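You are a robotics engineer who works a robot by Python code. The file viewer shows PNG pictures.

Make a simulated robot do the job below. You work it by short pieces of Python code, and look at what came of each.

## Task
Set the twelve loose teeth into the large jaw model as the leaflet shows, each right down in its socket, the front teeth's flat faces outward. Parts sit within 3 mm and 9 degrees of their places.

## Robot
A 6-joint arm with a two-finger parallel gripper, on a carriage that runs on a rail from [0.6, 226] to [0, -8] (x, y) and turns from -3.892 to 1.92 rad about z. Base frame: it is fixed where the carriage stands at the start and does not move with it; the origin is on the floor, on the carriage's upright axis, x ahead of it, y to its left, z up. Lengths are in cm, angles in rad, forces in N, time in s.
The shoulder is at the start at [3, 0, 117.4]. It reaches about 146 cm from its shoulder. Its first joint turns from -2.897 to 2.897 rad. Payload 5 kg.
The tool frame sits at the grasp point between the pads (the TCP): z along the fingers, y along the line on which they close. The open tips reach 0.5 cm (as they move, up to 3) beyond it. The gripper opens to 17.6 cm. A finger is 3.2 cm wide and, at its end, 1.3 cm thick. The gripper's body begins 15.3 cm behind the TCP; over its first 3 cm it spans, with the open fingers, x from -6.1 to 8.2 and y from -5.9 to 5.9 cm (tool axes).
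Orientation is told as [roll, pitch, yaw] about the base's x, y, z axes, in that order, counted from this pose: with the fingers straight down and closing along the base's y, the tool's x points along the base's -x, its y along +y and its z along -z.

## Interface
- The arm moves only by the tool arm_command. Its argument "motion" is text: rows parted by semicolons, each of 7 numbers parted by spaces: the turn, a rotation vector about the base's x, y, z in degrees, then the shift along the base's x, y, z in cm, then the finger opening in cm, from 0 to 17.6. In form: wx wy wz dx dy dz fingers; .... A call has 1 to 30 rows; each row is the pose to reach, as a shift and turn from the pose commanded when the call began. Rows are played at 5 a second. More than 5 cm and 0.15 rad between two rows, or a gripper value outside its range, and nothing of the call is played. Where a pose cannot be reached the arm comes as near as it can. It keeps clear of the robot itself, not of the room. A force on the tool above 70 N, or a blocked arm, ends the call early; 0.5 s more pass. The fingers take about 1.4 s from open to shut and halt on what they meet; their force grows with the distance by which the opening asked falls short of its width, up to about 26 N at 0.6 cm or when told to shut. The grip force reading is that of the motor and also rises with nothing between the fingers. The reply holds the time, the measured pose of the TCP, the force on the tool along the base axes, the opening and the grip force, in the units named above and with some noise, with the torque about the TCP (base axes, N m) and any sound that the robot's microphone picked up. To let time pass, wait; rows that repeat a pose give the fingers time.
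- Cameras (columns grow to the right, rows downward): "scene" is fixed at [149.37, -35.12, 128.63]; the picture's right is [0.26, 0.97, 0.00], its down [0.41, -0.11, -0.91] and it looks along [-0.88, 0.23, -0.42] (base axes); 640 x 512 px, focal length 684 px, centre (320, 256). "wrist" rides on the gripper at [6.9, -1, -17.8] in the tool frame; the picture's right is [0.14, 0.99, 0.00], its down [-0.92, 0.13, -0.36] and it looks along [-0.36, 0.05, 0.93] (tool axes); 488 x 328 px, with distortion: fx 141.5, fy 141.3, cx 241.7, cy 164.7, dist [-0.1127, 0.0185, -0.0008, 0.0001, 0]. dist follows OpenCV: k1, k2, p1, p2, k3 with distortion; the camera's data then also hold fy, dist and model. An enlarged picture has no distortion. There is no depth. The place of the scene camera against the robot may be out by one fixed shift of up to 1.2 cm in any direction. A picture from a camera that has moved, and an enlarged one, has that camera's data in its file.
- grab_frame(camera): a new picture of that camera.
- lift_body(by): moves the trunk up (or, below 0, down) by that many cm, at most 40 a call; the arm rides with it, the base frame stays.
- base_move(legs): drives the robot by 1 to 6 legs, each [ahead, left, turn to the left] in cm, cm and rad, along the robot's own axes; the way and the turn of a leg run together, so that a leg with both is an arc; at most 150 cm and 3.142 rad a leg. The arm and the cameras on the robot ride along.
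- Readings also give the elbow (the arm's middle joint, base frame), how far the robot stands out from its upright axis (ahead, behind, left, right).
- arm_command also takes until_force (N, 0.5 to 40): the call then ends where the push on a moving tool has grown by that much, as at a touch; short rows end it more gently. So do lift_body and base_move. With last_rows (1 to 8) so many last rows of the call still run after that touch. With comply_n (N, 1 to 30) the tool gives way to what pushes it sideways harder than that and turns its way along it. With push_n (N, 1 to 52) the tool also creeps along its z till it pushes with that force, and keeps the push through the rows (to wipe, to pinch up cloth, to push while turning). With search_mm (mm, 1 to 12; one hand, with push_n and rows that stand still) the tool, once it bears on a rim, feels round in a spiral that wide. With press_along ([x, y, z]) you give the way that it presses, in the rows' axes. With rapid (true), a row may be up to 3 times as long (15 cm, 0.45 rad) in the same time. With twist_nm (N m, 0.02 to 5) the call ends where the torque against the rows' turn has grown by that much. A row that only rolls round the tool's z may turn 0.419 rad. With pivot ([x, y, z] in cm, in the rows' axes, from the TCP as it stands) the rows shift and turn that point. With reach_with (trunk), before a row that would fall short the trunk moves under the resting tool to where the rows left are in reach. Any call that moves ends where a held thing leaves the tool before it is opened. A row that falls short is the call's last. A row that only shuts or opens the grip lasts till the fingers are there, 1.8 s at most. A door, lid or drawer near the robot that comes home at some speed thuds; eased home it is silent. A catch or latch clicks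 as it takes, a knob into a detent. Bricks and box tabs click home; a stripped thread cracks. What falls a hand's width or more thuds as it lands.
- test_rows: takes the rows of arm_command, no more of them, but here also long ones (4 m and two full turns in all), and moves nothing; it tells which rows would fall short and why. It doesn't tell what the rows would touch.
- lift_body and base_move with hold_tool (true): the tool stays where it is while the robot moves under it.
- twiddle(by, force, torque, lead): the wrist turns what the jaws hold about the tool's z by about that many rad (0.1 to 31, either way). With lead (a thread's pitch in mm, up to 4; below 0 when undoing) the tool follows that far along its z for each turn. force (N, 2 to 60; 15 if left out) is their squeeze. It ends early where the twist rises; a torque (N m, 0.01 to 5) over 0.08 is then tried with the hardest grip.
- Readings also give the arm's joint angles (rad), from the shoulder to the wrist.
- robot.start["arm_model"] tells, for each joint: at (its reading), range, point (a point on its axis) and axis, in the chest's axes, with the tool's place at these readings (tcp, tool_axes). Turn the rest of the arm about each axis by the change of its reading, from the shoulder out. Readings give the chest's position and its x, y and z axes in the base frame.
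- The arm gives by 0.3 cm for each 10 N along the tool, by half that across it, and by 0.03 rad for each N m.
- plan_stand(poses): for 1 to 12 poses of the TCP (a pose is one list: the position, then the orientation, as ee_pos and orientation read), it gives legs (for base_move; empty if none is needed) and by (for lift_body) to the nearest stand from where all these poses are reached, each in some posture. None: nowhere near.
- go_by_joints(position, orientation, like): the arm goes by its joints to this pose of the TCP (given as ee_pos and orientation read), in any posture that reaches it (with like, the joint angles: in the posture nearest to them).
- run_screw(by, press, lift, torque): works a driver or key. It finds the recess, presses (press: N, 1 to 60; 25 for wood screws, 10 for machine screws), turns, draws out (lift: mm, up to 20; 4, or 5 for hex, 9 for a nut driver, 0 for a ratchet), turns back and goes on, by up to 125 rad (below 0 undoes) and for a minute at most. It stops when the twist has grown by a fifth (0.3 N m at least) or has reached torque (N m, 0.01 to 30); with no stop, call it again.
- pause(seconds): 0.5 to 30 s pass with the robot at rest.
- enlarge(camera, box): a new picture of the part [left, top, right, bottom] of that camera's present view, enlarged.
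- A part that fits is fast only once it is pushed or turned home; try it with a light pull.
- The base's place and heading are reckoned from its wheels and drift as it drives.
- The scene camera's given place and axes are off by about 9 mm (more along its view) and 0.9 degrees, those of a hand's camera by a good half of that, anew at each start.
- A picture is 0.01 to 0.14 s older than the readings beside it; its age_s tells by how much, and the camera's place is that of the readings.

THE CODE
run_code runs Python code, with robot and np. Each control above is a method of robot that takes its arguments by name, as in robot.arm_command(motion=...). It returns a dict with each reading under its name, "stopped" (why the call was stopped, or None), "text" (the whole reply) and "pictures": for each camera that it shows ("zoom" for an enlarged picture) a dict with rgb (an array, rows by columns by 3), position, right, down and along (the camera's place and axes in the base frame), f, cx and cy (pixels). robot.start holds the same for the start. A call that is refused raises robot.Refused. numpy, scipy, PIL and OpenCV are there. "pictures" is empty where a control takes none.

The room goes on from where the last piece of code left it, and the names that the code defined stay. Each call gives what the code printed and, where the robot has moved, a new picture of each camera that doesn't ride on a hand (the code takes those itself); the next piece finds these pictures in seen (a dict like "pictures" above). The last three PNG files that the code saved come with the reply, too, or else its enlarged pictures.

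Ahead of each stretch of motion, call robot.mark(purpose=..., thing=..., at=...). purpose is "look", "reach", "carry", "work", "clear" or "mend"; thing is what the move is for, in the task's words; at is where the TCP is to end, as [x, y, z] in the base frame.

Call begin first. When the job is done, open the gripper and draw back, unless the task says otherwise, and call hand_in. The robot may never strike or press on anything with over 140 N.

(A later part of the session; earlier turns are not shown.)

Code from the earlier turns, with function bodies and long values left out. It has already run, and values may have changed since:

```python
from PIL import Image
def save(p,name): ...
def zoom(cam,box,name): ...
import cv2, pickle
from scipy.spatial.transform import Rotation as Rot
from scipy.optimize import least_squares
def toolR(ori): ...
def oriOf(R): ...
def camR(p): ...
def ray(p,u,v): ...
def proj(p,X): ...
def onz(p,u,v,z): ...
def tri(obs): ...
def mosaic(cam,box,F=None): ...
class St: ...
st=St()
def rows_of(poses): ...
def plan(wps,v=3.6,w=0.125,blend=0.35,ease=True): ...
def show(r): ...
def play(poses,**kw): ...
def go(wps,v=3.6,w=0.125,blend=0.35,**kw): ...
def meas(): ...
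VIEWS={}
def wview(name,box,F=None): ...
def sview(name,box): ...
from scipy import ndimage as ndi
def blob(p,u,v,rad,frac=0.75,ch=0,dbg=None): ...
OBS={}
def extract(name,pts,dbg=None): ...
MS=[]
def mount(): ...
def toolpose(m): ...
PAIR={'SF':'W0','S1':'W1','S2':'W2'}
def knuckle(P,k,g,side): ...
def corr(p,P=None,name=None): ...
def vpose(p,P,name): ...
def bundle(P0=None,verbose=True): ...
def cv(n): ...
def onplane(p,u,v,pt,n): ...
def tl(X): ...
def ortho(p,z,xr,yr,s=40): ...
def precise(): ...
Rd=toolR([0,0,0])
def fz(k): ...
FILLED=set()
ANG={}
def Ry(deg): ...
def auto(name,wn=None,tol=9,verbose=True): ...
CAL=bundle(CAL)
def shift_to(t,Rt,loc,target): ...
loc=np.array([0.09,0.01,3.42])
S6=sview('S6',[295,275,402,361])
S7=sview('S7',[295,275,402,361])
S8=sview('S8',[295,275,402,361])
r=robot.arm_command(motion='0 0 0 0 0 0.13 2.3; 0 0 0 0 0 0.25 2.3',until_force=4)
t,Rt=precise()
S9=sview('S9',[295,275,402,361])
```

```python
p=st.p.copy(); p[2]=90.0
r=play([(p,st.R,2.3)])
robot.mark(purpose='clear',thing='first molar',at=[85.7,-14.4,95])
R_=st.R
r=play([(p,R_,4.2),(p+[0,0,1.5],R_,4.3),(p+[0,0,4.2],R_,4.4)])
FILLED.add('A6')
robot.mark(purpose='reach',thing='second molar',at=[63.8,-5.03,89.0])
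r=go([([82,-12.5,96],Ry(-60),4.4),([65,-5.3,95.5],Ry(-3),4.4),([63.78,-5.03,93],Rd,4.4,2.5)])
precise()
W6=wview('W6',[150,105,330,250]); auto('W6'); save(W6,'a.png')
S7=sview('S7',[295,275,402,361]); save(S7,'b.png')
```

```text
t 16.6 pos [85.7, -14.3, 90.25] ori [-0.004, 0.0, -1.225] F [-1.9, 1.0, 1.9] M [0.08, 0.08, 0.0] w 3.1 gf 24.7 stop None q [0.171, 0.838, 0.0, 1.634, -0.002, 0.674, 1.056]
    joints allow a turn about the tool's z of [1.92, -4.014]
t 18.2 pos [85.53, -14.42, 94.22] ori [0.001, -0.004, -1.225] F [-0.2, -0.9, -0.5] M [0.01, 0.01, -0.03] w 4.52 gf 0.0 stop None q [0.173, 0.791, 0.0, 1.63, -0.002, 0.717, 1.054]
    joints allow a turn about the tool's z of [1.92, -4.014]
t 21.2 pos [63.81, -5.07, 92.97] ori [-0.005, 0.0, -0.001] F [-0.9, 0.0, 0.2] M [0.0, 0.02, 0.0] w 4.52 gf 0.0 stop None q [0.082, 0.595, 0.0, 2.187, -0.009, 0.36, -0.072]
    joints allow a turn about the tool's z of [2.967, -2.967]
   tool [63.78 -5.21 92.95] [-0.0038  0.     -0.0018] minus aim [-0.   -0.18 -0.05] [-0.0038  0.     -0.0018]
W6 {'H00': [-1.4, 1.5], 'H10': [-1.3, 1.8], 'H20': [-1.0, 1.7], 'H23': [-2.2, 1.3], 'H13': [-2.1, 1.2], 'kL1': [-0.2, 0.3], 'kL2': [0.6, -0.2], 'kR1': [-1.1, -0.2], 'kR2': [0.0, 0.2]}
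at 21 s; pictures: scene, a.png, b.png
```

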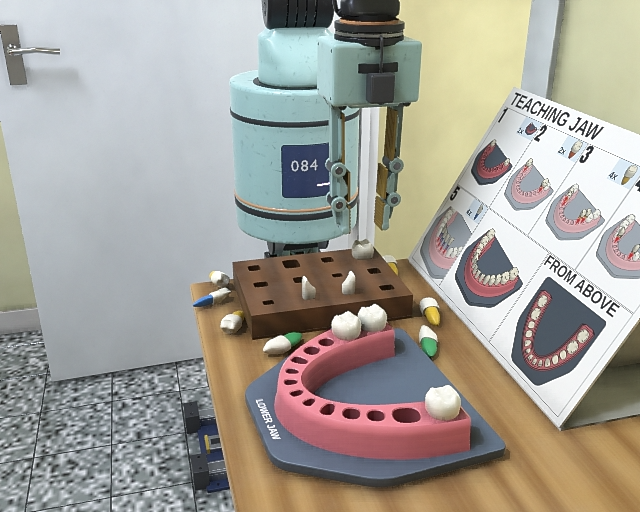

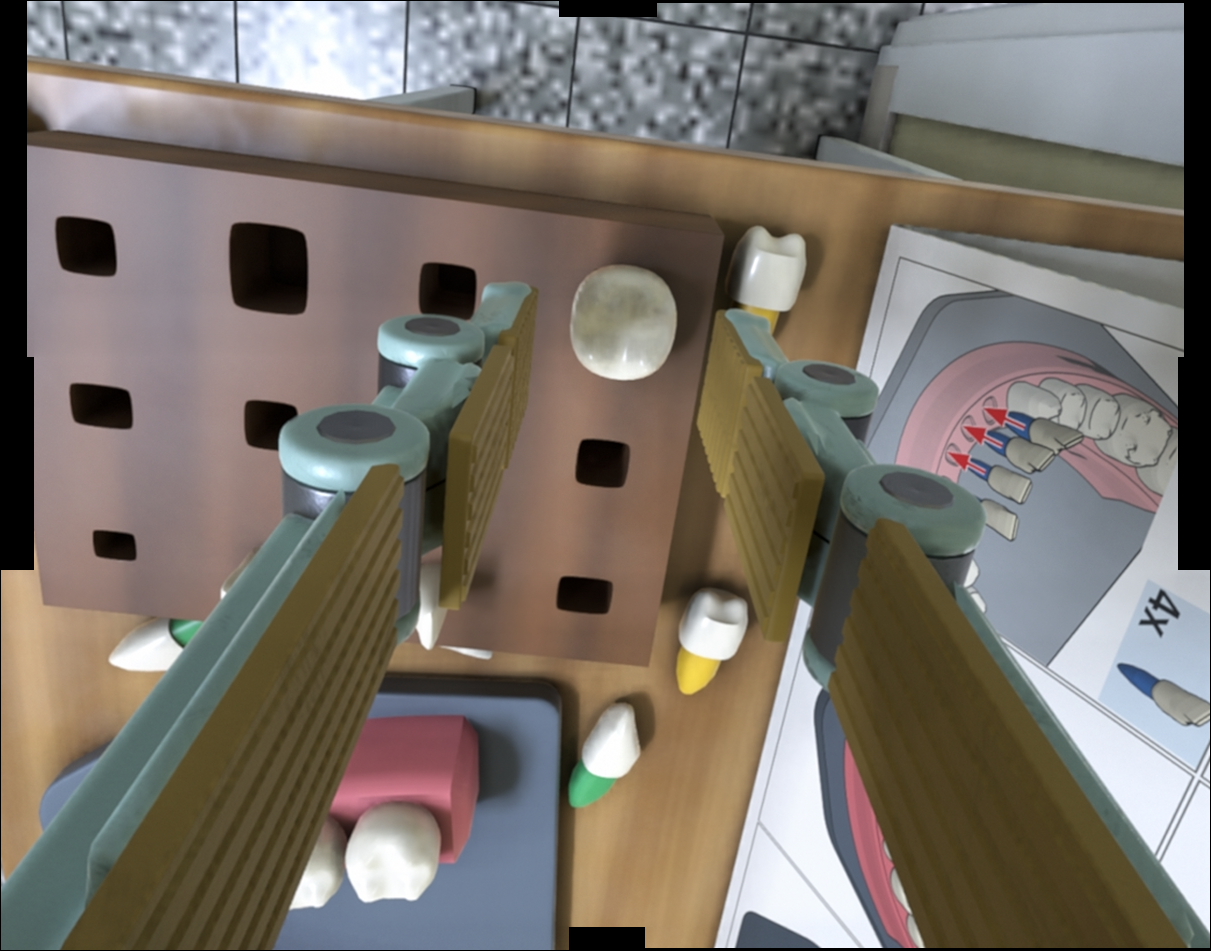

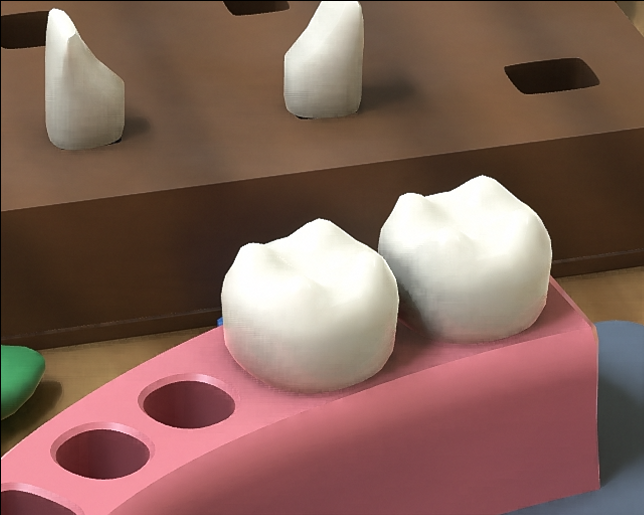

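```python
def refine(wn,sn=None,verbose=True):
    auto(wn,verbose=False)
    if sn: auto(sn,wn,verbose=False)
    sg=np.array([.05]*3+[.001]*3+[.1])
    def res(x):
        P=dict(CAL);P['v'+wn]=x; out=[x/sg]; t,Rt=vpose(VIEWS[wn],P,wn); g=VIEWS[wn]['g']+x[6]
        for n_ in [wn]+([sn] if sn else []):
            q=corr(VIEWS[n_],P,n_)
            for k,b in OBS[n_].items():
                X=t+Rt@knuckle(P,k,g,np.sign((q['position']-t)@Rt[:,0])) if k[0]=='k' else np.array([*P[k],fz(k)])
                out.append((proj(q,X)-b[0])/(1.2 if k[0]=='k' else 0.6))
        return np.concatenate(out)
    s=least_squares(res,np.zeros(7),x_scale=sg,loss='soft_l1'); CAL['v'+wn]=s.x
    t,Rt=vpose(VIEWS[wn],CAL,wn)
    if verbose: print(wn,'feat',list(OBS[wn]),list(OBS[sn]) if sn else '','rms',np.sqrt((s.fun**2).mean()).round(2),'tool',t.round(2),oriOf(Rt).round(4),'minus aim',(t-st.p).round(2),'g',round(VIEWS[wn]['g']+s.x[6],2))
    return t,Rt
t,Rt=refine('W6'); zH=CAL['zH'][0]
pts=np.array([onz(cv('W6'),*uv,zH+1.1) for uv in [(571,322),(677,322),(622,265),(628,380)]]); m2=pts.mean(0); print(m2)
p=shift_to(t,Rt,np.array([0,0,3.42]),[m2[0],m2[1],zH]); print(p)
r=go([(p+[0,0,2],Rd,4.3),(p,Rd,4.2)],v=2)
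precise()
r=play([(p,Rd,3.3),(p,Rd,2.3),(p,Rd,2.3)])
robot.mark(purpose='carry',thing='second molar',at=[*CAL['B6'],90.1])
if 2.6<r['grip_width']<3.4:
    r=go([(p+[0,0,4.5],Rd,2.3,1.8),([67,-5.8,96.5],Ry(6),2.3),([84,-9.5,97],Ry(45),2.3)])
    precise()
    W7=wview('W7',[130,45,340,200]); refine('W7'); save(W7,'a.png')
```

```text
W6 feat ['H00', 'H10', 'H20', 'H23', 'H13', 'kL1', 'kL2', 'kR1', 'kR2']  rms 0.48 tool [63.71 -5.16 92.96] [-0.0038  0.0002 -0.0019] minus aim [-0.07 -0.13 -0.04] g 4.51
[63.77520238 -4.97349981 86.62596814]
[63.84158058 -4.83469276 88.98572689]
t 22.4 pos [63.94, -4.87, 89.0] ori [-0.005, 0.002, -0.002] F [0.1, 0.2, 0.2] M [-0.05, 0.01, -0.03] w 4.18 gf 0.0 stop None q [0.079, 0.658, 0.0, 2.189, -0.01, 0.295, -0.066]
    joints allow a turn about the tool's z of [2.967, -2.967]
   tool [64.09 -4.97 89.04] [-0.0022  0.0029 -0.0034] minus aim [ 0.24 -0.14  0.06] [-0.0022  0.0029 -0.0034]
t 23.5 pos [63.93, -4.89, 89.01] ori [-0.005, 0.002, -0.002] F [-0.1, -0.3, -0.2] M [-0.01, 0.0, 0.01] w 3.07 gf 24.9 stop None q [0.079, 0.658, 0.0, 2.19, -0.012, 0.295, -0.063]
    mean force [-0.03, -0.33, 0.13]
    joints allow a turn about the tool's z of [2.967, -2.967]
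t 26.4 pos [84.03, -9.47, 97.18] ori [-0.002, 0.004, 0.782] F [-1.0, 0.1, -0.3] M [0.0, -0.07, 0.0] w 3.07 gf 25.1 stop None q [0.115, 0.737, 0.0, 1.676, -0.007, 0.733, -0.892]
    joints allow a turn about the tool's z of [3.84, -2.094]
   tool [84.21 -9.58 97.09] [-0.0015  0.0056  0.7837] minus aim [ 0.21 -0.08  0.09] [-0.005   0.0029 -0.0017]
W7 feat ['H02', 'H10', 'H12', 'H20', 'H23', 'A5', 'A4', 'A3', 'A2', 'A1', 'B1', 'B2', 'B3', 'B4', 'B5', 'B6', 'H13', 'H11', 'kL1', 'kL2', 'kR1', 'kR2']  rms 0.65 tool [84.09 -9.51 97.21] [-0.0012  0.0055  0.7824] minus aim [ 0.09 -0.01  0.21] g 3.01
at 26 s; pictures: scene, a.png
```

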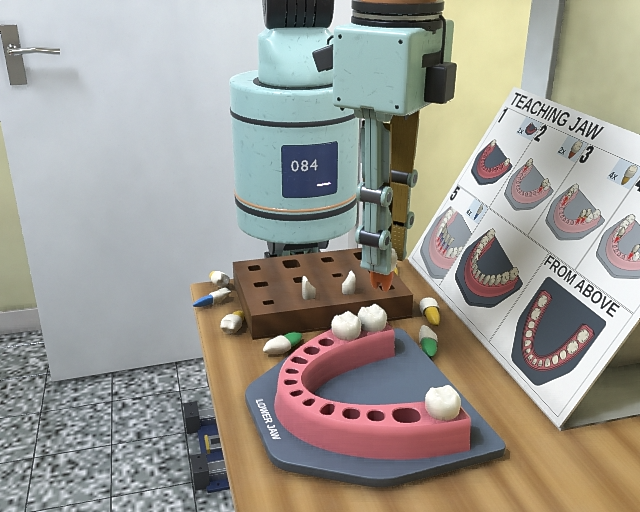

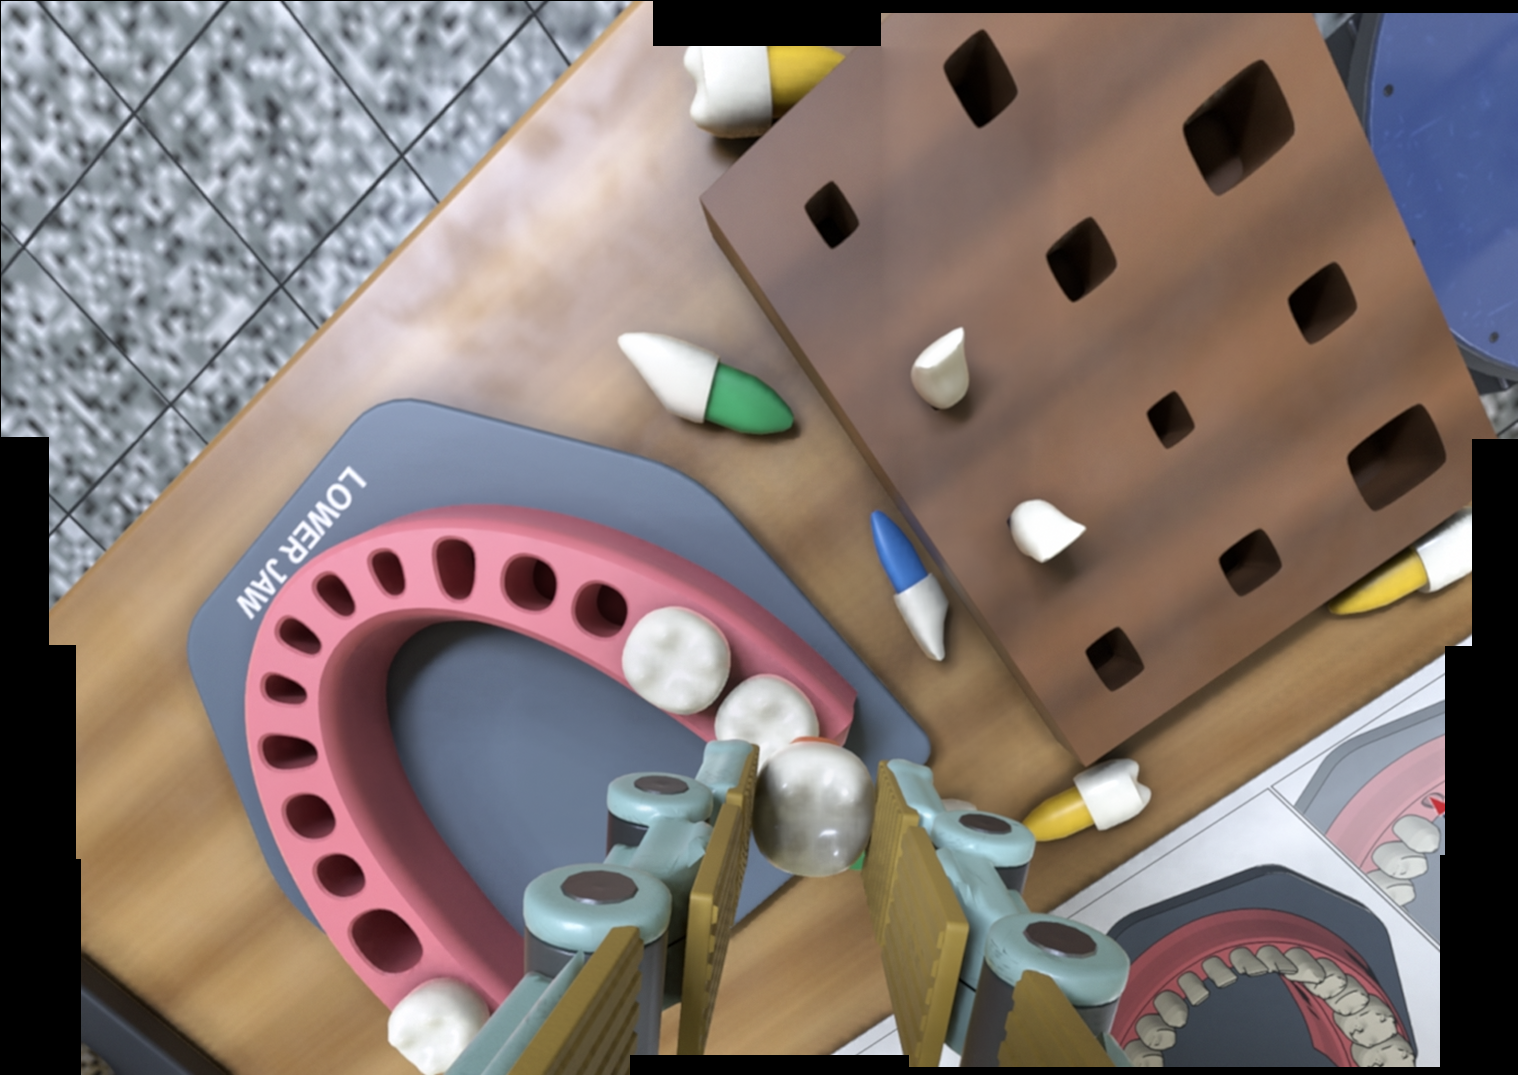

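```python
W7b=wview('W7b',[200,10,400,190],F=600)
RB6=Ry(ANG['B6']-90)
r=go([([99,-12.8,96.3],Ry(76),2.3),([*CAL['B6'],94.0],RB6,2.3,2.5)])
precise()
W8=wview('W8',[140,70,400,200]); S8=sview('S8',[350,300,457,440]); t,Rt=refine('W8','S8')
Image.fromarray(W8['rgb']).resize((W8['rgb'].shape[1]*2//3,W8['rgb'].shape[0]*2//3)).save('a.png'); save(S8,'b.png')
```

```text
t 28.2 pos [101.54, -13.12, 93.8] ori [0.004, 0.008, 1.378] F [-1.2, 0.0, 0.4] M [0.01, -0.03, 0.03] w 3.07 gf 25.2 stop None q [0.131, 1.005, 0.0, 1.126, -0.007, 1.016, -1.506]
    joints allow a turn about the tool's z of [4.538, -1.396]
   tool [101.58 -13.21  93.92] [0.003  0.0062 1.3801] minus aim [ 0.23 -0.1  -0.08] [-0.0055  0.0041 -0.0022]
W8 feat ['H12', 'H20', 'H23', 'A5', 'A4', 'A3', 'A2', 'A1', 'B1', 'B2', 'B3', 'B4', 'B5', 'H13', 'H11', 'kL1', 'kL2', 'kR1', 'kR2'] [] rms 0.61 tool [101.45 -13.2   94.  ] [0.0034 0.0067 1.3791] minus aim [ 0.09 -0.09 -0.  ] g 3.01
at 28 s; pictures: scene, a.png, b.png
```

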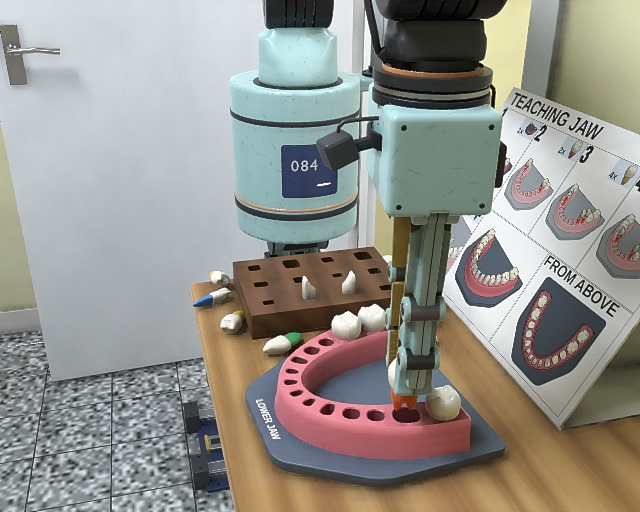

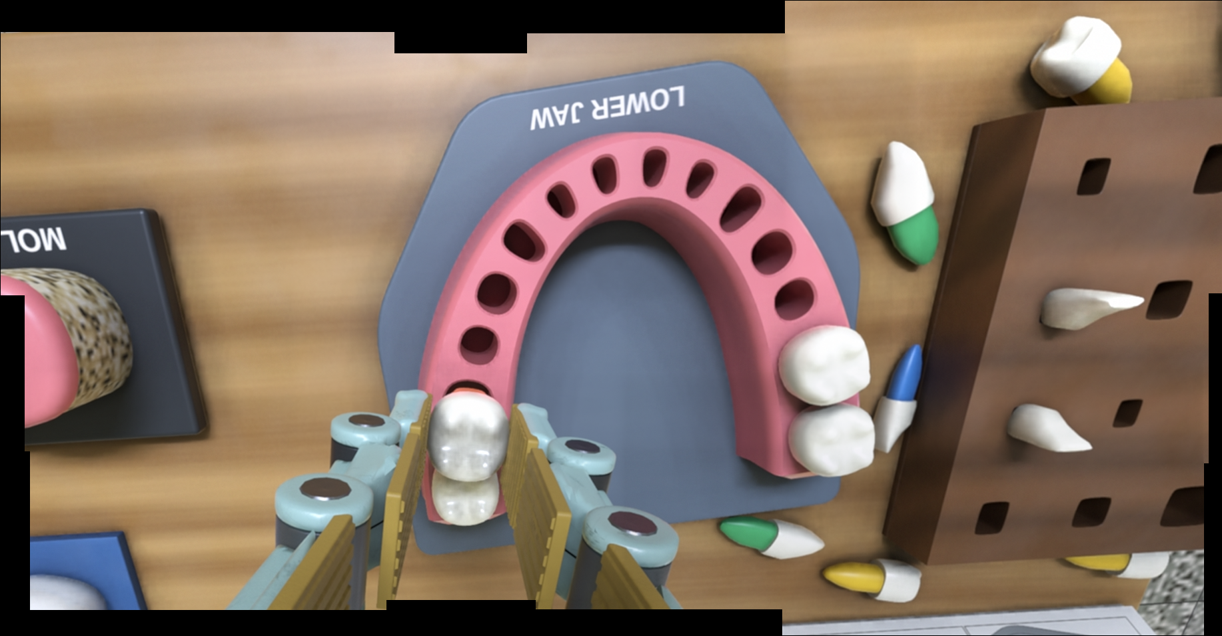

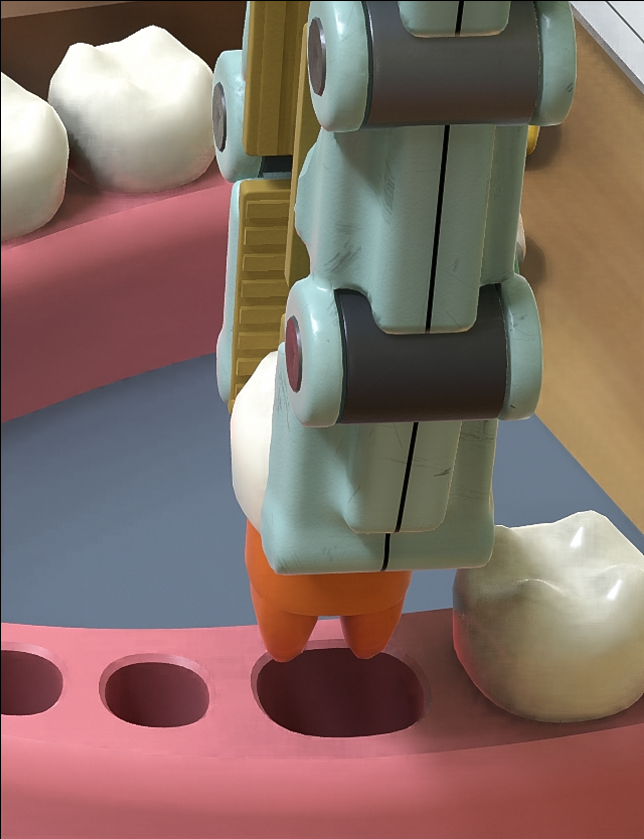

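```python
a=[tl(onplane(cv('S8'),*uv,t,Rt[:,1])) for uv in[(283,658),(366,655),(247,570),(410,575)]];print(a)
loc=np.array([(a[0][0]+a[1][0])/2,0.01,a[0][2]-3.07]);print(loc)
p=shift_to(t,Rt,loc,[*CAL['B6'],86.64]); print(p-st.p)
r=go([(p+[0,0,3.0],RB6,2.3),(p+[0,0,1.5],RB6,2.3),(p+[0,0,-0.5],RB6,2.3,0.4)],v=0.8,until_force=10)
t,Rt=precise(); print(t+Rt@loc,CAL['B6'])
S9=sview('S9',[350,354,457,440]); save(S9,'b.png')
```

```text
[array([ 0.86, -0.  ,  6.63]), array([-0.48,  0.  ,  6.64]), array([ 1.54, -0.  ,  4.88]), array([-1.08, -0.  ,  5.09])]
[0.19 0.01 3.56]
[-0.02650627  0.2930492  -3.80073553]
t 30.4 pos [101.5, -12.74, 90.1] ori [-0.002, 0.0, 1.38] F [2.9, -2.1, 7.0] M [-0.06, -0.07, 0.04] w 3.07 gf 24.8 stop None q [0.129, 1.033, 0.0, 1.15, -0.002, 0.956, -1.508]
    joints allow a turn about the tool's z of [4.363, -1.396]
   tool [101.56 -12.96  90.14] [-1.8000e-03  1.2000e-03  1.3799e+00] minus aim [ 0.23 -0.14  0.44] [-0.0015 -0.0016 -0.0024]
[101.51601704 -13.15212938  86.58349464] [101.35669484 -13.11615853]
at 30 s; pictures: scene, b.png
```

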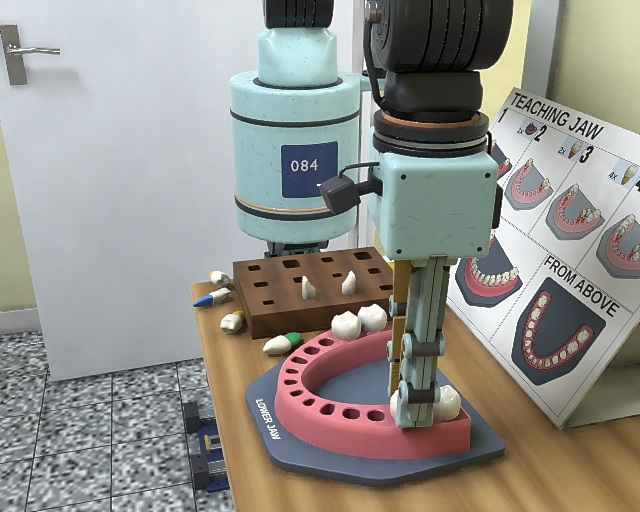

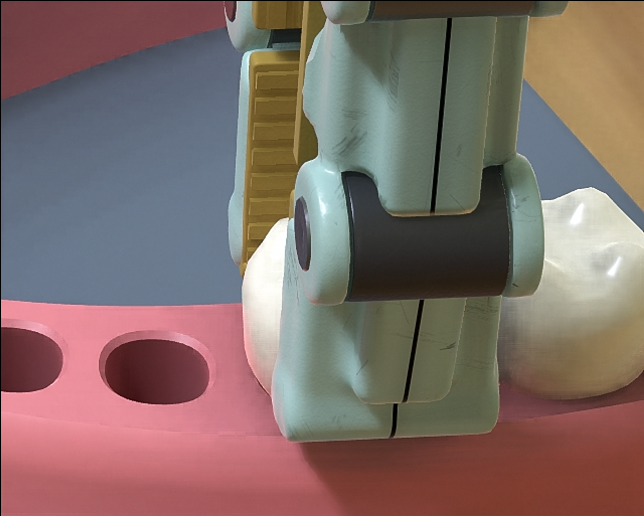

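```python
FILLED.add('B6')
MP,MR=mount(); print(MP,np.std([a for a,b in MS],0))
import inspect
for n_ in ('W7','W8'): VIEWS[n_]['g']=3.0
src_b=None
def bundle(P0=None,verbose=True,only=None):
    pri={'sp':(np.zeros(3),1.0),'sr':(np.zeros(3),0.015),'wp':(np.zeros(3),0.4),'wr':(np.zeros(3),0.008),'fs':(np.zeros(2),0.002),
     'kx':(np.array([1.6,1.6]),0.2),'ky':(np.array([1.5,1.5]),0.5),'kz':(np.array([-6.55,-1.55]),0.1),'L':(np.array([9.5,3.]),1.),'ko':(np.zeros(3),0.02),'zH':(np.array([86.5]),3),'zS':(np.array([87.3]),3),'sb':(np.zeros(1),2.)}
    OB={k:v for k,v in OBS.items() if v and (only is None or k in only)}
    for n_,o in OB.items():
        if VIEWS[n_]['cam']=='wrist': pri['v'+n_]=(np.zeros(7),np.array([.05]*3+[.001]*3+[.05]))
        for k in o:
            if k[0]!='k' and k not in pri: pri[k]=(CAL[k],10)
    keys=list(pri); sz=[len(pri[k][0]) for k in keys]; ix=np.cumsum([0]+sz)
    un=lambda x:{k:x[ix[i]:ix[i+1]] for i,k in enumerate(keys)}
    mu=np.concatenate([pri[k][0] for k in keys]); sg=np.concatenate([np.ones(s)*pri[k][1] for k,s in zip(keys,sz)])
    def res(x,rep=False):
        P=un(x); out=[(x-mu)/sg]
        for n_,o in OB.items():
            p=VIEWS[n_]; q=corr(p,P,n_); X=[];s=[];b=[]
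            wn=PAIR.get(n_,n_)
            if VIEWS[wn]['cam']=='wrist': t,Rt=vpose(VIEWS[wn],P,wn); g=VIEWS[wn]['g']+(P['v'+wn][6] if 'v'+wn in P else 0)
            for k in o:
                if k[0]=='k':
                    side=np.sign((q['position']-t)@Rt[:,0]); X.append(t+Rt@knuckle(P,k,g,side)); s.append(1.0);b.append(0)
                else:
                    X.append([*P[k],P['zH'][0] if k[0]=='H' else P['zS'][0]]); s.append(0.5 if p['cam']=='scene' else 0.4); b.append(P['sb'][0] if k[0]!='H' and p['cam']=='scene' else 0)
            e=proj(q,np.array(X))-np.array([o[k][0] for k in o]); e[:,1]+=b
            if rep: print(n_,'rms',np.sqrt((e**2).mean()).round(2),{k:ee.round(1).tolist() for k,ee in zip(o,e) if np.abs(ee).max()>1.5},end='; ')
            out.append((e/np.array(s)[:,None]).ravel())
        return np.concatenate(out)
    x0=np.concatenate([P0[k] if P0 and k in P0 else pri[k][0] for k in keys])
    sol=least_squares(res,x0,x_scale=np.minimum(sg,0.1),loss='soft_l1',f_scale=2.,max_nfev=25)
    P=un(sol.x)
    if verbose:
        res(sol.x,True); print()
        print({k:P[k].round(4 if k[0] in 'swf' else 2).tolist() for k in keys if k[0]!='v'})
    return P
CAL.update(bundle(CAL)); zH=CAL['zH'][0]
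K=[onz(cv('S0'),*uv,zH) for uv in[(317,222),(430,544),(1399,419)]];print(np.round(K,2))
print('corners',onz(cv('W6'),723,236,zH),onz(cv('W6'),649,666,zH),onz(cv('W4'),256,109,zH),onz(cv('W7'),700,199,zH))
print('table z',onplane(cv('S0'),438,688,K[1],np.array([1.,0,0])),onplane(cv('S0'),1389,556,K[2],np.array([1.,0,0])),onplane(cv('W4'),285,97,K[0],np.array([1.,0,0])))
TT={'P1':(60.8,-26.2),'P2':(73,-25.8),'P3':(77,0.3),'P4':(63.7,-0.5),'C1':(79.7,-20.8),'C2':(83.7,-3.2),'I1':(66.3,-27.8),'I2':(78.3,-11.3)}
def sheet(keys,names,z=82.9,s=30,h=4.2):
    rows=[]
    for k in keys:
        c=TT[k]; row=[]
        for n_ in names[k]:
            im=ortho(cv(n_),z,(c[0]-h,c[0]+h),(c[1]-h,c[1]+h),s)[:int(2*h*s)-1,:int(2*h*s)-1].copy(); cv2.putText(im,k+' '+n_,(30,30),0,0.5,(0,255,0),1); row.append(im)
        rows.append(np.hstack(row))
    return np.vstack(rows)
NV={'P1':['W0','W1','W2','W4'],'P2':['W0','W1','W7b','W8'],'P3':['W5b','W6','W7','W8'],'P4':['W1','W5b','W6','W7b'],'C1':['W1','W2','W7','W8'],'C2':['W0','W5b','W6','W8'],'I1':['W0','W2','W4','W5'],'I2':['W5b','W7','W7b','W8']}
Image.fromarray(sheet(['P1','P2','P3','P4'],NV,s=36)).save('a.png');Image.fromarray(sheet(['C1','C2','I1','I2'],NV,s=36)).save('b.png')
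```

```text
[  6.8804188   -0.94646268 -17.79386992] [0.08052501 0.09163039 0.07638661]
S0 rms 0.23 {}; W0 rms 0.13 {}; W1 rms 0.17 {}; W2 rms 0.23 {}; SF rms 0.4 {}; S1 rms 0.18 {}; S2 rms 0.17 {}; W3 rms 0.14 {}; S3 rms 0.11 {}; W4 rms 0.15 {}; S4 rms 0.13 {}; W5 rms 0.29 {}; S5 rms 0.3 {}; W6 rms 0.28 {}; W7 rms 0.16 {}; W8 rms 0.18 {}; 
{'sp': [1.1661, -0.1959, -0.0482], 'sr': [0.0023, -0.0033, -0.0075], 'wp': [0.2666, -0.1742, -0.1235], 'wr': [-0.0075, 0.0044, 0.0108], 'fs': [0.0004, 0.0], 'kx': [1.73, 1.73], 'ky': [1.93, 1.81], 'kz': [-6.55, -1.55], 'L': [9.32, 2.46], 'ko': [-0.0, 0.02, 0.0], 'zH': [85.51], 'zS': [86.55], 'sb': [-0.1483], 'H00': [63.78, -21.23], 'H02': [63.8, -10.41], 'H10': [68.98, -21.23], 'H12': [69.01, -10.43], 'H20': [74.19, -21.24], 'H23': [74.23, -5.03], 'A6': [85.72, -14.36], 'A5': [86.87, -17.09], 'A4': [88.1, -19.11], 'A3': [89.63, -20.91], 'A2': [91.42, -22.14], 'A1': [93.3, -22.71], 'B1': [95.26, -22.56], 'B2': [97.03, -21.69], 'B3': [98.61, -20.2], 'B4': [99.84, -18.2], 'B5': [100.74, -16.01], 'B6': [101.45, -13.13], 'H13': [69.02, -5.01], 'H11': [69.0, -15.84]}
[[ 61.03 -23.88  85.51]
 [ 76.98 -23.95  85.51]
 [ 77.1   -2.38  85.51]]
corners [61.0948964  -2.32140533 85.5113609 ] [77.00250125 -2.32962601 85.5113609 ] [ 61.02937306 -23.8715934   85.5113609 ] [ 76.97181948 -23.88313916  85.5113609 ]
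table z [ 76.98144892 -23.92390537  81.99297959] [77.10239338 -2.3892666  82.0280008 ] [ 61.02585133 -23.74386476  82.15334165]
at 30 s; pictures: a.png, b.png
```

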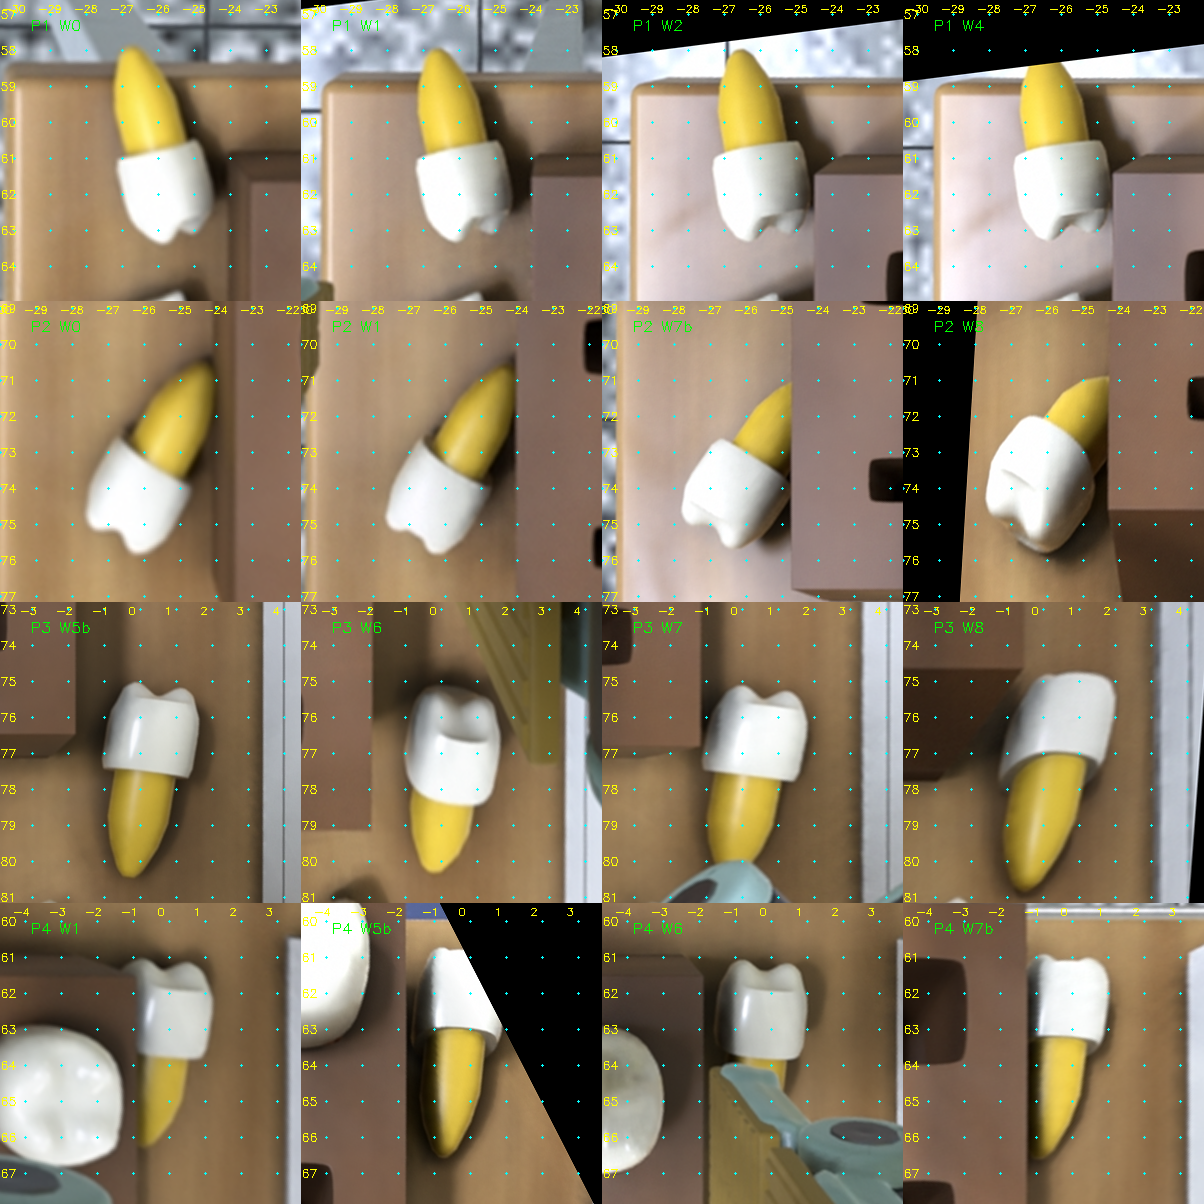

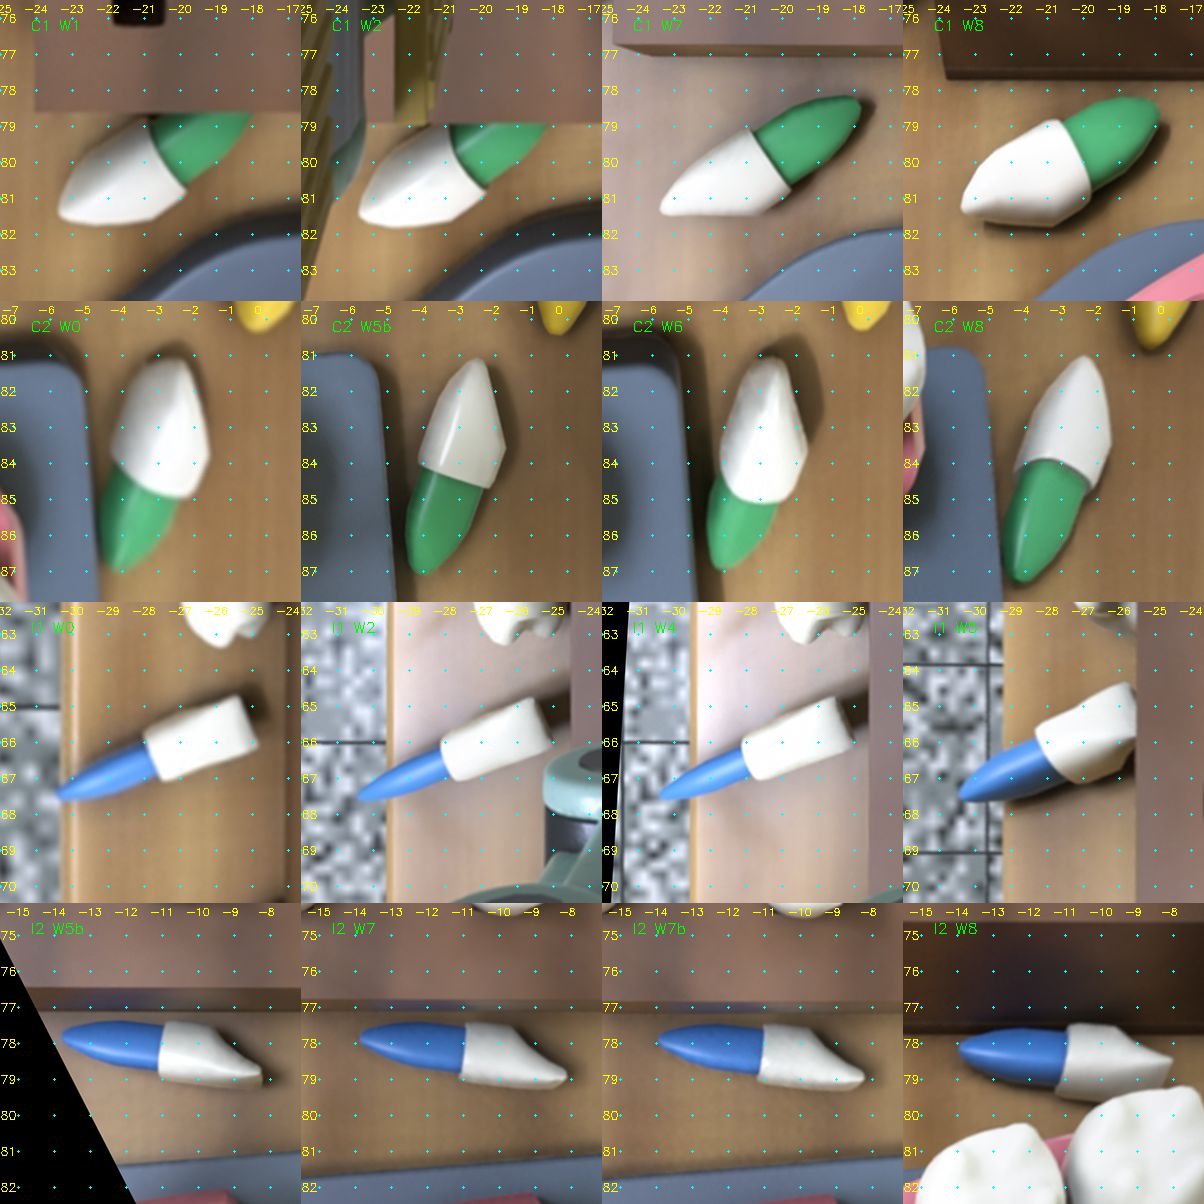

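```python
from scipy.spatial import cKDTree
# rows: z, half-x, labial(+y), lingual(-y)
SH={'P':dict(c=np.array([[0,.95,1.12,1.12],[.6,1.04,1.19,1.19],[1.3,1.1,1.23,1.23],[1.9,.95,1.12,1.12],[2.2,.5,.92,.92],[2.4,.1,.68,.68]]),
             r=np.array([[0,.8,.82,.82],[-.9,.8,.82,.82],[-1.7,.68,.7,.7],[-2.5,.43,.45,.45],[-3.05,.17,.17,.17]]),n=np.array([2.6,2.4,0,0])),
    'C':dict(c=np.array([[0,.8,1.02,1.02],[1.0,.95,1.05,1.15],[1.8,1.,.95,.7],[2.6,.65,.75,.25],[3.3,.12,.45,-.15]]),
             r=np.array([[0,.6,.9,.9],[-.9,.6,.9,.9],[-1.7,.5,.76,.76],[-2.4,.35,.5,.5],[-2.9,.14,.2,.2]]),n=np.array([2.4,2.4,.15,.2])),
    'I':dict(c=np.array([[0,.6,.78,.78],[1.1,.68,.8,.88],[1.8,.73,.75,.2],[2.4,.75,.66,-.1],[2.8,.75,.55,-.3]]),
             r=np.array([[0,.45,.65,.65],[-.9,.45,.65,.65],[-1.7,.38,.55,.55],[-2.4,.25,.36,.36],[-2.9,.1,.14,.14]]),n=np.array([2.8,2.4,.12,.2])),
    'M':dict(c=np.array([[0,1.55,1.4,1.4],[.5,1.68,1.52,1.52],[1.1,1.73,1.56,1.56],[1.8,1.6,1.45,1.45],[2.35,1.2,1.1,1.1]]),
             r=np.array([[0,1.3,1.15,1.15],[-1.3,1.3,1.15,1.15],[-3.,.8,.3,.3]]),n=np.array([2.7,2.6,0,0]))}
def part(S,n,k,nz=30,nt=72):
    u=np.linspace(0,len(S)-1,(len(S)-1)*(nz//(len(S)-1))+1); T=np.stack([np.interp(u,np.arange(len(S)),S[:,j]) for j in range(4)],1)
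    a=np.linspace(0,2*np.pi,nt,endpoint=False); rr=(np.abs(np.cos(a))**n+np.abs(np.sin(a))**n)**(-1/n); cx,sy=rr*np.cos(a),rr*np.sin(a)
    return np.stack([T[:,1,None]*cx*(1+k*sy),(T[:,2]-T[:,3])[:,None]/2+(T[:,2]+T[:,3])[:,None]/2*sy,T[:,0,None]+0*a],-1)
def tmesh(sh,nz=30,nt=72): return part(sh['c'],sh['n'][0],sh['n'][2],nz,nt),part(sh['r'],sh['n'][1],sh['n'][3],nz,nt)
def tverts(sh,**k): return np.vstack([m.reshape(-1,3) for m in tmesh(sh,**k)])
def mkpose(base,zt,lab,roll=0):
    z=np.array(zt,float);z/=np.linalg.norm(z);y=np.array(lab,float);y-=z*(y@z);y/=np.linalg.norm(y)
    return np.array(base,float),np.stack([np.cross(y,z),y,z],1)@Rot.from_euler('z',roll,degrees=True).as_matrix()
TP={'P1':mkpose([60.85,-26.1,83.15],[.97,.23,0],[0,1,0],-35),'P2':mkpose([73.1,-25.9,83.05],[.83,-.55,0],[0,1,0]),'P3':mkpose([77.45,.25,83.05],[-.99,.14,0],[0,1,0]),'P4':mkpose([63.5,-.15,83.05],[-.99,.12,0],[0,1,0]),
'C1':mkpose([79.95,-20.45,82.8],[.55,-.83,0.05],[-1,0,0]),'C2':mkpose([84.3,-2.95,82.8],[-.96,.28,.05],[0,-1,0]),'I1':mkpose([66.45,-27.8,82.9],[-.36,.93,0],[0,0,1]),'I2':mkpose([78.2,-10.95,82.65],[.1,.99,0],[1,0,0])}
def silh(q,sh,pose):
    ms=tmesh(sh); uv=[proj(q,m@pose[1].T+pose[0]) for m in ms]; allv=np.vstack([u.reshape(-1,2) for u in uv])
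    o=np.floor(allv.min(0))-4; sz=(np.ceil(allv.max(0)-o)+4).astype(int)*2
    m=np.zeros((sz[1],sz[0]),np.uint8)
    for u in uv:
        for i in range(len(u)-1):
            cv2.fillConvexPoly(m,cv2.convexHull(np.round((u[i:i+2].reshape(-1,2)-o)*2).astype(np.int32)),1)
    c=max(cv2.findContours(m,cv2.RETR_EXTERNAL,cv2.CHAIN_APPROX_NONE)[0],key=len)[:,0]/2.+o
    cs=ndi.gaussian_filter1d(c,5,axis=0,mode='wrap'); tg=np.roll(cs,-1,0)-np.roll(cs,1,0); tg/=np.linalg.norm(tg,axis=1)[:,None]+1e-9
    nr=np.c_[tg[:,1],-tg[:,0]]
    if ((c-c.mean(0))*nr).sum()<0: nr=-nr
    s=max(1,len(c)//110); c,nr=c[::s],nr[::s]
    d,idx=cKDTree(allv).query(c+nr*4)
    return idx,nr,allv[idx],idx<uv[0].shape[0]*uv[0].shape[1]
def colour_ok(rgb,kind,crown):
    hsv=cv2.cvtColor(rgb.reshape(-1,1,3).astype(np.float32)/255,cv2.COLOR_RGB2HSV).reshape(*rgb.shape[:-1],3); H,S,V=hsv[...,0],hsv[...,1],hsv[...,2]
    white=(S<0.27)&(V>0.3)&~((H>100)&(H<260)&(S>0.09))
    root={'P':(H>37)&(H<60)&(S>0.6),'C':(H>110)&(H<170)&(S>0.33),'I':(H>195)&(H<235)&(S>0.38),'M':(H<25)&(S>.6)}[kind]
    return np.where(crown[:,None],white,root)
def edges(q,kind,pose,Rcm,occ=None):
    idx,nr,uv,cr=silh(q,SH[kind],pose); scale=q['f']/((pose[0]-q['position'])@q['along']); R=max(3.,Rcm*scale)
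    s=np.arange(-R-3,R+3.01,0.5); P=(uv[:,None]+nr[:,None]*s[None,:,None]).astype(np.float32); tg=np.c_[-nr[:,1],nr[:,0]].astype(np.float32)[:,None]
    prof=np.mean([cv2.remap(q['rgb'],(P+k*tg)[...,0],(P+k*tg)[...,1],cv2.INTER_LINEAR).astype(np.float32) for k in(-1,0,1)],0)
    g=np.linalg.norm(ndi.gaussian_filter1d(prof,1.6,axis=1,order=1),axis=2); ok=colour_ok(prof,kind,cr).astype(float)
    ins=np.roll(ok,5,1); outs=np.roll(ok,-5,1)
    sc=np.sqrt(g)*ins*(1-0.6*outs)*np.exp(-0.5*(s/R)**2)*(g>=np.roll(g,1,1))*(g>=np.roll(g,-1,1))*(np.roll(prof.max(2),-5,1)>2); sc[:,:6]=0; sc[:,-6:]=0
    j=sc.argmax(1); good=sc.max(1)>1.0
    if occ is not None: good&=~occ(q,tverts(SH[kind])[idx]@pose[1].T+pose[0])
    return idx[good],nr[good],(uv+nr*s[j][:,None])[good],scale
def dpose(pose,x): return pose[0]+x[:3],pose[1]@Rot.from_rotvec(x[3:6]).as_matrix()
def occ_holder(q,X):
    o=q['position'];d=X-o; lo=np.array([60.95,-24.0,81]);hi=np.array([77.08,-2.25,85.58])
    a=(lo-o)/d;b=(hi-o)/d; t0=np.minimum(a,b).max(1);t1=np.maximum(a,b).min(1); return (t0<t1)&(t0<1)
SH0={k:{a:b.copy() for a,b in v.items()} for k,v in SH.items()}
def shp(kind,x):
    s0=SH0[kind]; nc,nr=len(s0['c']),len(s0['r']); dc=x[:nc*4].reshape(nc,4).copy();dr=x[nc*4:nc*4+nr*4].reshape(nr,4).copy(); dn=x[-4:]*np.array([3,3,1,1])
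    dc[0,0]=0;dr[0,0]=0;dr[:,3]=dr[:,2]
    if kind=='P': dc[:,3]=dc[:,2]; dn[2:]=0
    return dict(c=s0['c']+dc,r=s0['r']+dr,n=s0['n']+dn)
SX={k:np.zeros(4*(len(v['c'])+len(v['r']))+4) for k,v in SH.items()}
def fit(keys,views,shape=False,radii=(.25,.15,.1,.08),occ=occ_holder,poses=None,rs=0.3):
    kind=keys[0][0]; poses=TP if poses is None else poses; Q={n:cv(n) for k in keys for n in views[k]}
    for it,Rcm in enumerate(radii):
        E={(k,n):edges(Q[n],kind,poses[k],Rcm,occ) for k in keys for n in views[k]}; dos=shape and it>0
        def res(x):
            V=tverts(shp(kind,x[6*len(keys):])) if dos else V0; out=[]
            for i,k in enumerate(keys):
                ps=dpose(poses[k],x[6*i:6*i+6])
                for n in views[k]:
                    idx,nr,tg,scale=E[k,n]; out.append(((proj(Q[n],V[idx]@ps[1].T+ps[0])-tg)*nr).sum(1)/scale/0.02)
            out.append(x[:6*len(keys)]/rs); out.append(x[6*len(keys):]/0.05); return np.concatenate(out)
        V0=tverts(SH[kind])
        s=least_squares(res,np.r_[np.zeros(6*len(keys)),SX[kind] if dos else []],loss='cauchy',f_scale=1.5,max_nfev=20)
        for i,k in enumerate(keys): poses[k]=dpose(poses[k],s.x[6*i:6*i+6])
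        if dos: SX[kind]=s.x[6*len(keys):]; SH[kind]=shp(kind,SX[kind])
    for k in keys:
        b,R=poses[k]; print(k,'base',b.round(2),'z',R[:,2].round(3),'lab',R[:,1].round(3),'minz',(tverts(SH[kind])@R.T+b)[:,2].min().round(2),'n',[len(E[k,n][0]) for n in views[k]],'med',np.median(np.abs(s.fun)).round(2))
def overlay(keys,views,poses=None,sz=240):
    poses=TP if poses is None else poses; rows=[]; W=max(len(views[k]) for k in keys)
    for k in keys:
        row=[]
        for n in views[k]:
            q=cv(n); idx,nr,uv,cr=silh(q,SH[k[0]],poses[k]); c=(uv.min(0)+uv.max(0))/2; s=sz/(np.ptp(uv,axis=0).max()*1.25)
            im=cv2.warpAffine(q['rgb'],np.array([[s,0,sz/2-s*c[0]],[0,s,sz/2-s*c[1]]]),(sz,sz),flags=cv2.INTER_CUBIC)
            for p_ in (uv-c)*s+sz/2: im[int(round(p_[1])),int(round(p_[0]))]=(255,0,0)
            cv2.putText(im,k+' '+n,(4,14),0,0.45,(0,255,0),1); row.append(im)
        rows.append(np.hstack(row+[np.zeros((sz,sz,3),np.uint8)]*(W-len(row))))
    return Image.fromarray(np.vstack(rows))
FV={k:v+(['S0'] if k!='I2' else []) for k,v in NV.items()}
import time;t0=time.time()
for ks in(['P1','P2','P3','P4'],['C1','C2']):
    fit(ks,FV,True,(.3,.2,.15,.1,.08,.08)); print(SH[ks[0][0]]['c'].round(2).tolist(),SH[ks[0][0]]['r'].round(2).tolist(),SH[ks[0][0]]['n'].round(2))
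TP['I3']=mkpose([74.2,-15.85,85.51],[0,0,1],[0,-1,0]);TP['I4']=mkpose([74.2,-10.45,85.51],[0,0,1],[0,1,0])
FV['I3']=['W3','W5','W7','W8','S0'];FV['I4']=['W3','W5b','W7','W8','S0']
fit(['I1','I2','I3','I4'],FV,True,(.3,.2,.15,.1,.08,.08)); print(SH['I']['c'].round(2).tolist(),SH['I']['r'].round(2).tolist(),SH['I']['n'].round(2))
print(time.time()-t0)
overlay(['P1','P2','P3','P4'],FV).save('a.png');overlay(['C1','C2','I1','I2','I3','I4'],FV,sz=200).save('b.png')
```

```text
P1 base [ 60.79 -26.05  83.05] z [0.944 0.232 0.235] lab [-0.031  0.77  -0.637] minz 81.9 n [136, 102, 91, 74, 56] med 0.74
P2 base [ 73.3  -25.72  82.88] z [ 0.84  -0.527  0.128] lab [0.53  0.848 0.006] minz 81.81 n [103, 112, 63, 44, 62] med 0.74
P3 base [77.52  0.15 82.91] z [-0.983  0.132  0.126] lab [ 0.132  0.991 -0.012] minz 81.84 n [98, 106, 97, 96, 103] med 0.74
P4 base [63.39 -0.42 82.92] z [-0.989  0.089  0.12 ] lab [0.091 0.996 0.012] minz 81.86 n [69, 39, 45, 65, 54] med 0.74
[[0.0, 0.98, 1.16, 1.16], [0.56, 1.02, 1.2, 1.2], [1.41, 1.01, 1.18, 1.18], [1.82, 0.92, 1.03, 1.03], [2.14, 0.41, 0.94, 0.94], [2.31, 0.1, 0.76, 0.76]] [[0.0, 0.84, 0.84, 0.84], [-1.3, 0.91, 0.81, 0.81], [-1.95, 0.73, 0.69, 0.69], [-2.5, 0.49, 0.45, 0.45], [-2.91, 0.24, 0.24, 0.24]] [2.65 2.05 0.   0.  ]
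C1 base [ 79.96 -20.43  82.76] z [ 0.55  -0.834  0.053] lab [-0.825 -0.532  0.19 ] minz 81.99 n [85, 71, 104, 67, 61] med 0.75
C2 base [84.29 -3.1  82.76] z [-0.941  0.336  0.049] lab [-0.32  -0.926  0.199] minz 81.99 n [152, 119, 120, 109, 122] med 0.75
[[0.0, 0.76, 1.07, 1.08], [1.11, 0.79, 1.1, 1.08], [1.84, 0.84, 1.06, 0.56], [2.58, 0.62, 0.89, 0.06], [3.15, 0.18, 0.62, -0.29]] [[0.0, 0.61, 0.9, 0.9], [-1.29, 0.6, 0.91, 0.91], [-1.82, 0.51, 0.81, 0.81], [-2.45, 0.37, 0.57, 0.57], [-2.94, 0.16, 0.25, 0.25]] [3.11 2.49 0.13 0.14]
I1 base [ 66.34 -27.7   82.77] z [-0.393  0.92  -0.003] lab [0.034 0.017 0.999] minz 81.92 n [126, 109, 105, 59, 69] med 0.75
I2 base [ 78.17 -10.92  82.63] z [0.128 0.991 0.03 ] lab [ 0.983 -0.131  0.128] minz 81.99 n [93, 130, 115, 81] med 0.75
I3 base [ 74.2  -15.83  85.6 ] z [ 0.004 -0.011  1.   ] lab [-0.005 -1.    -0.011] minz 82.65 n [82, 73, 110, 73, 52] med 0.75
I4 base [ 74.23 -10.47  85.6 ] z [-0.006  0.005  1.   ] lab [ 0.006  1.    -0.005] minz 82.65 n [79, 92, 96, 67, 50] med 0.75
[[0.0, 0.61, 0.85, 0.8], [1.11, 0.68, 0.86, 0.84], [1.82, 0.72, 0.82, 0.22], [2.44, 0.74, 0.74, -0.13], [2.73, 0.71, 0.63, -0.26]] [[0.0, 0.38, 0.64, 0.64], [-1.22, 0.38, 0.64, 0.64], [-1.71, 0.35, 0.58, 0.58], [-2.46, 0.24, 0.38, 0.38], [-2.95, 0.08, 0.14, 0.14]] [2.93 3.41 0.18 0.28]
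8.10375189781189
at 30 s; pictures: a.png, b.png
```

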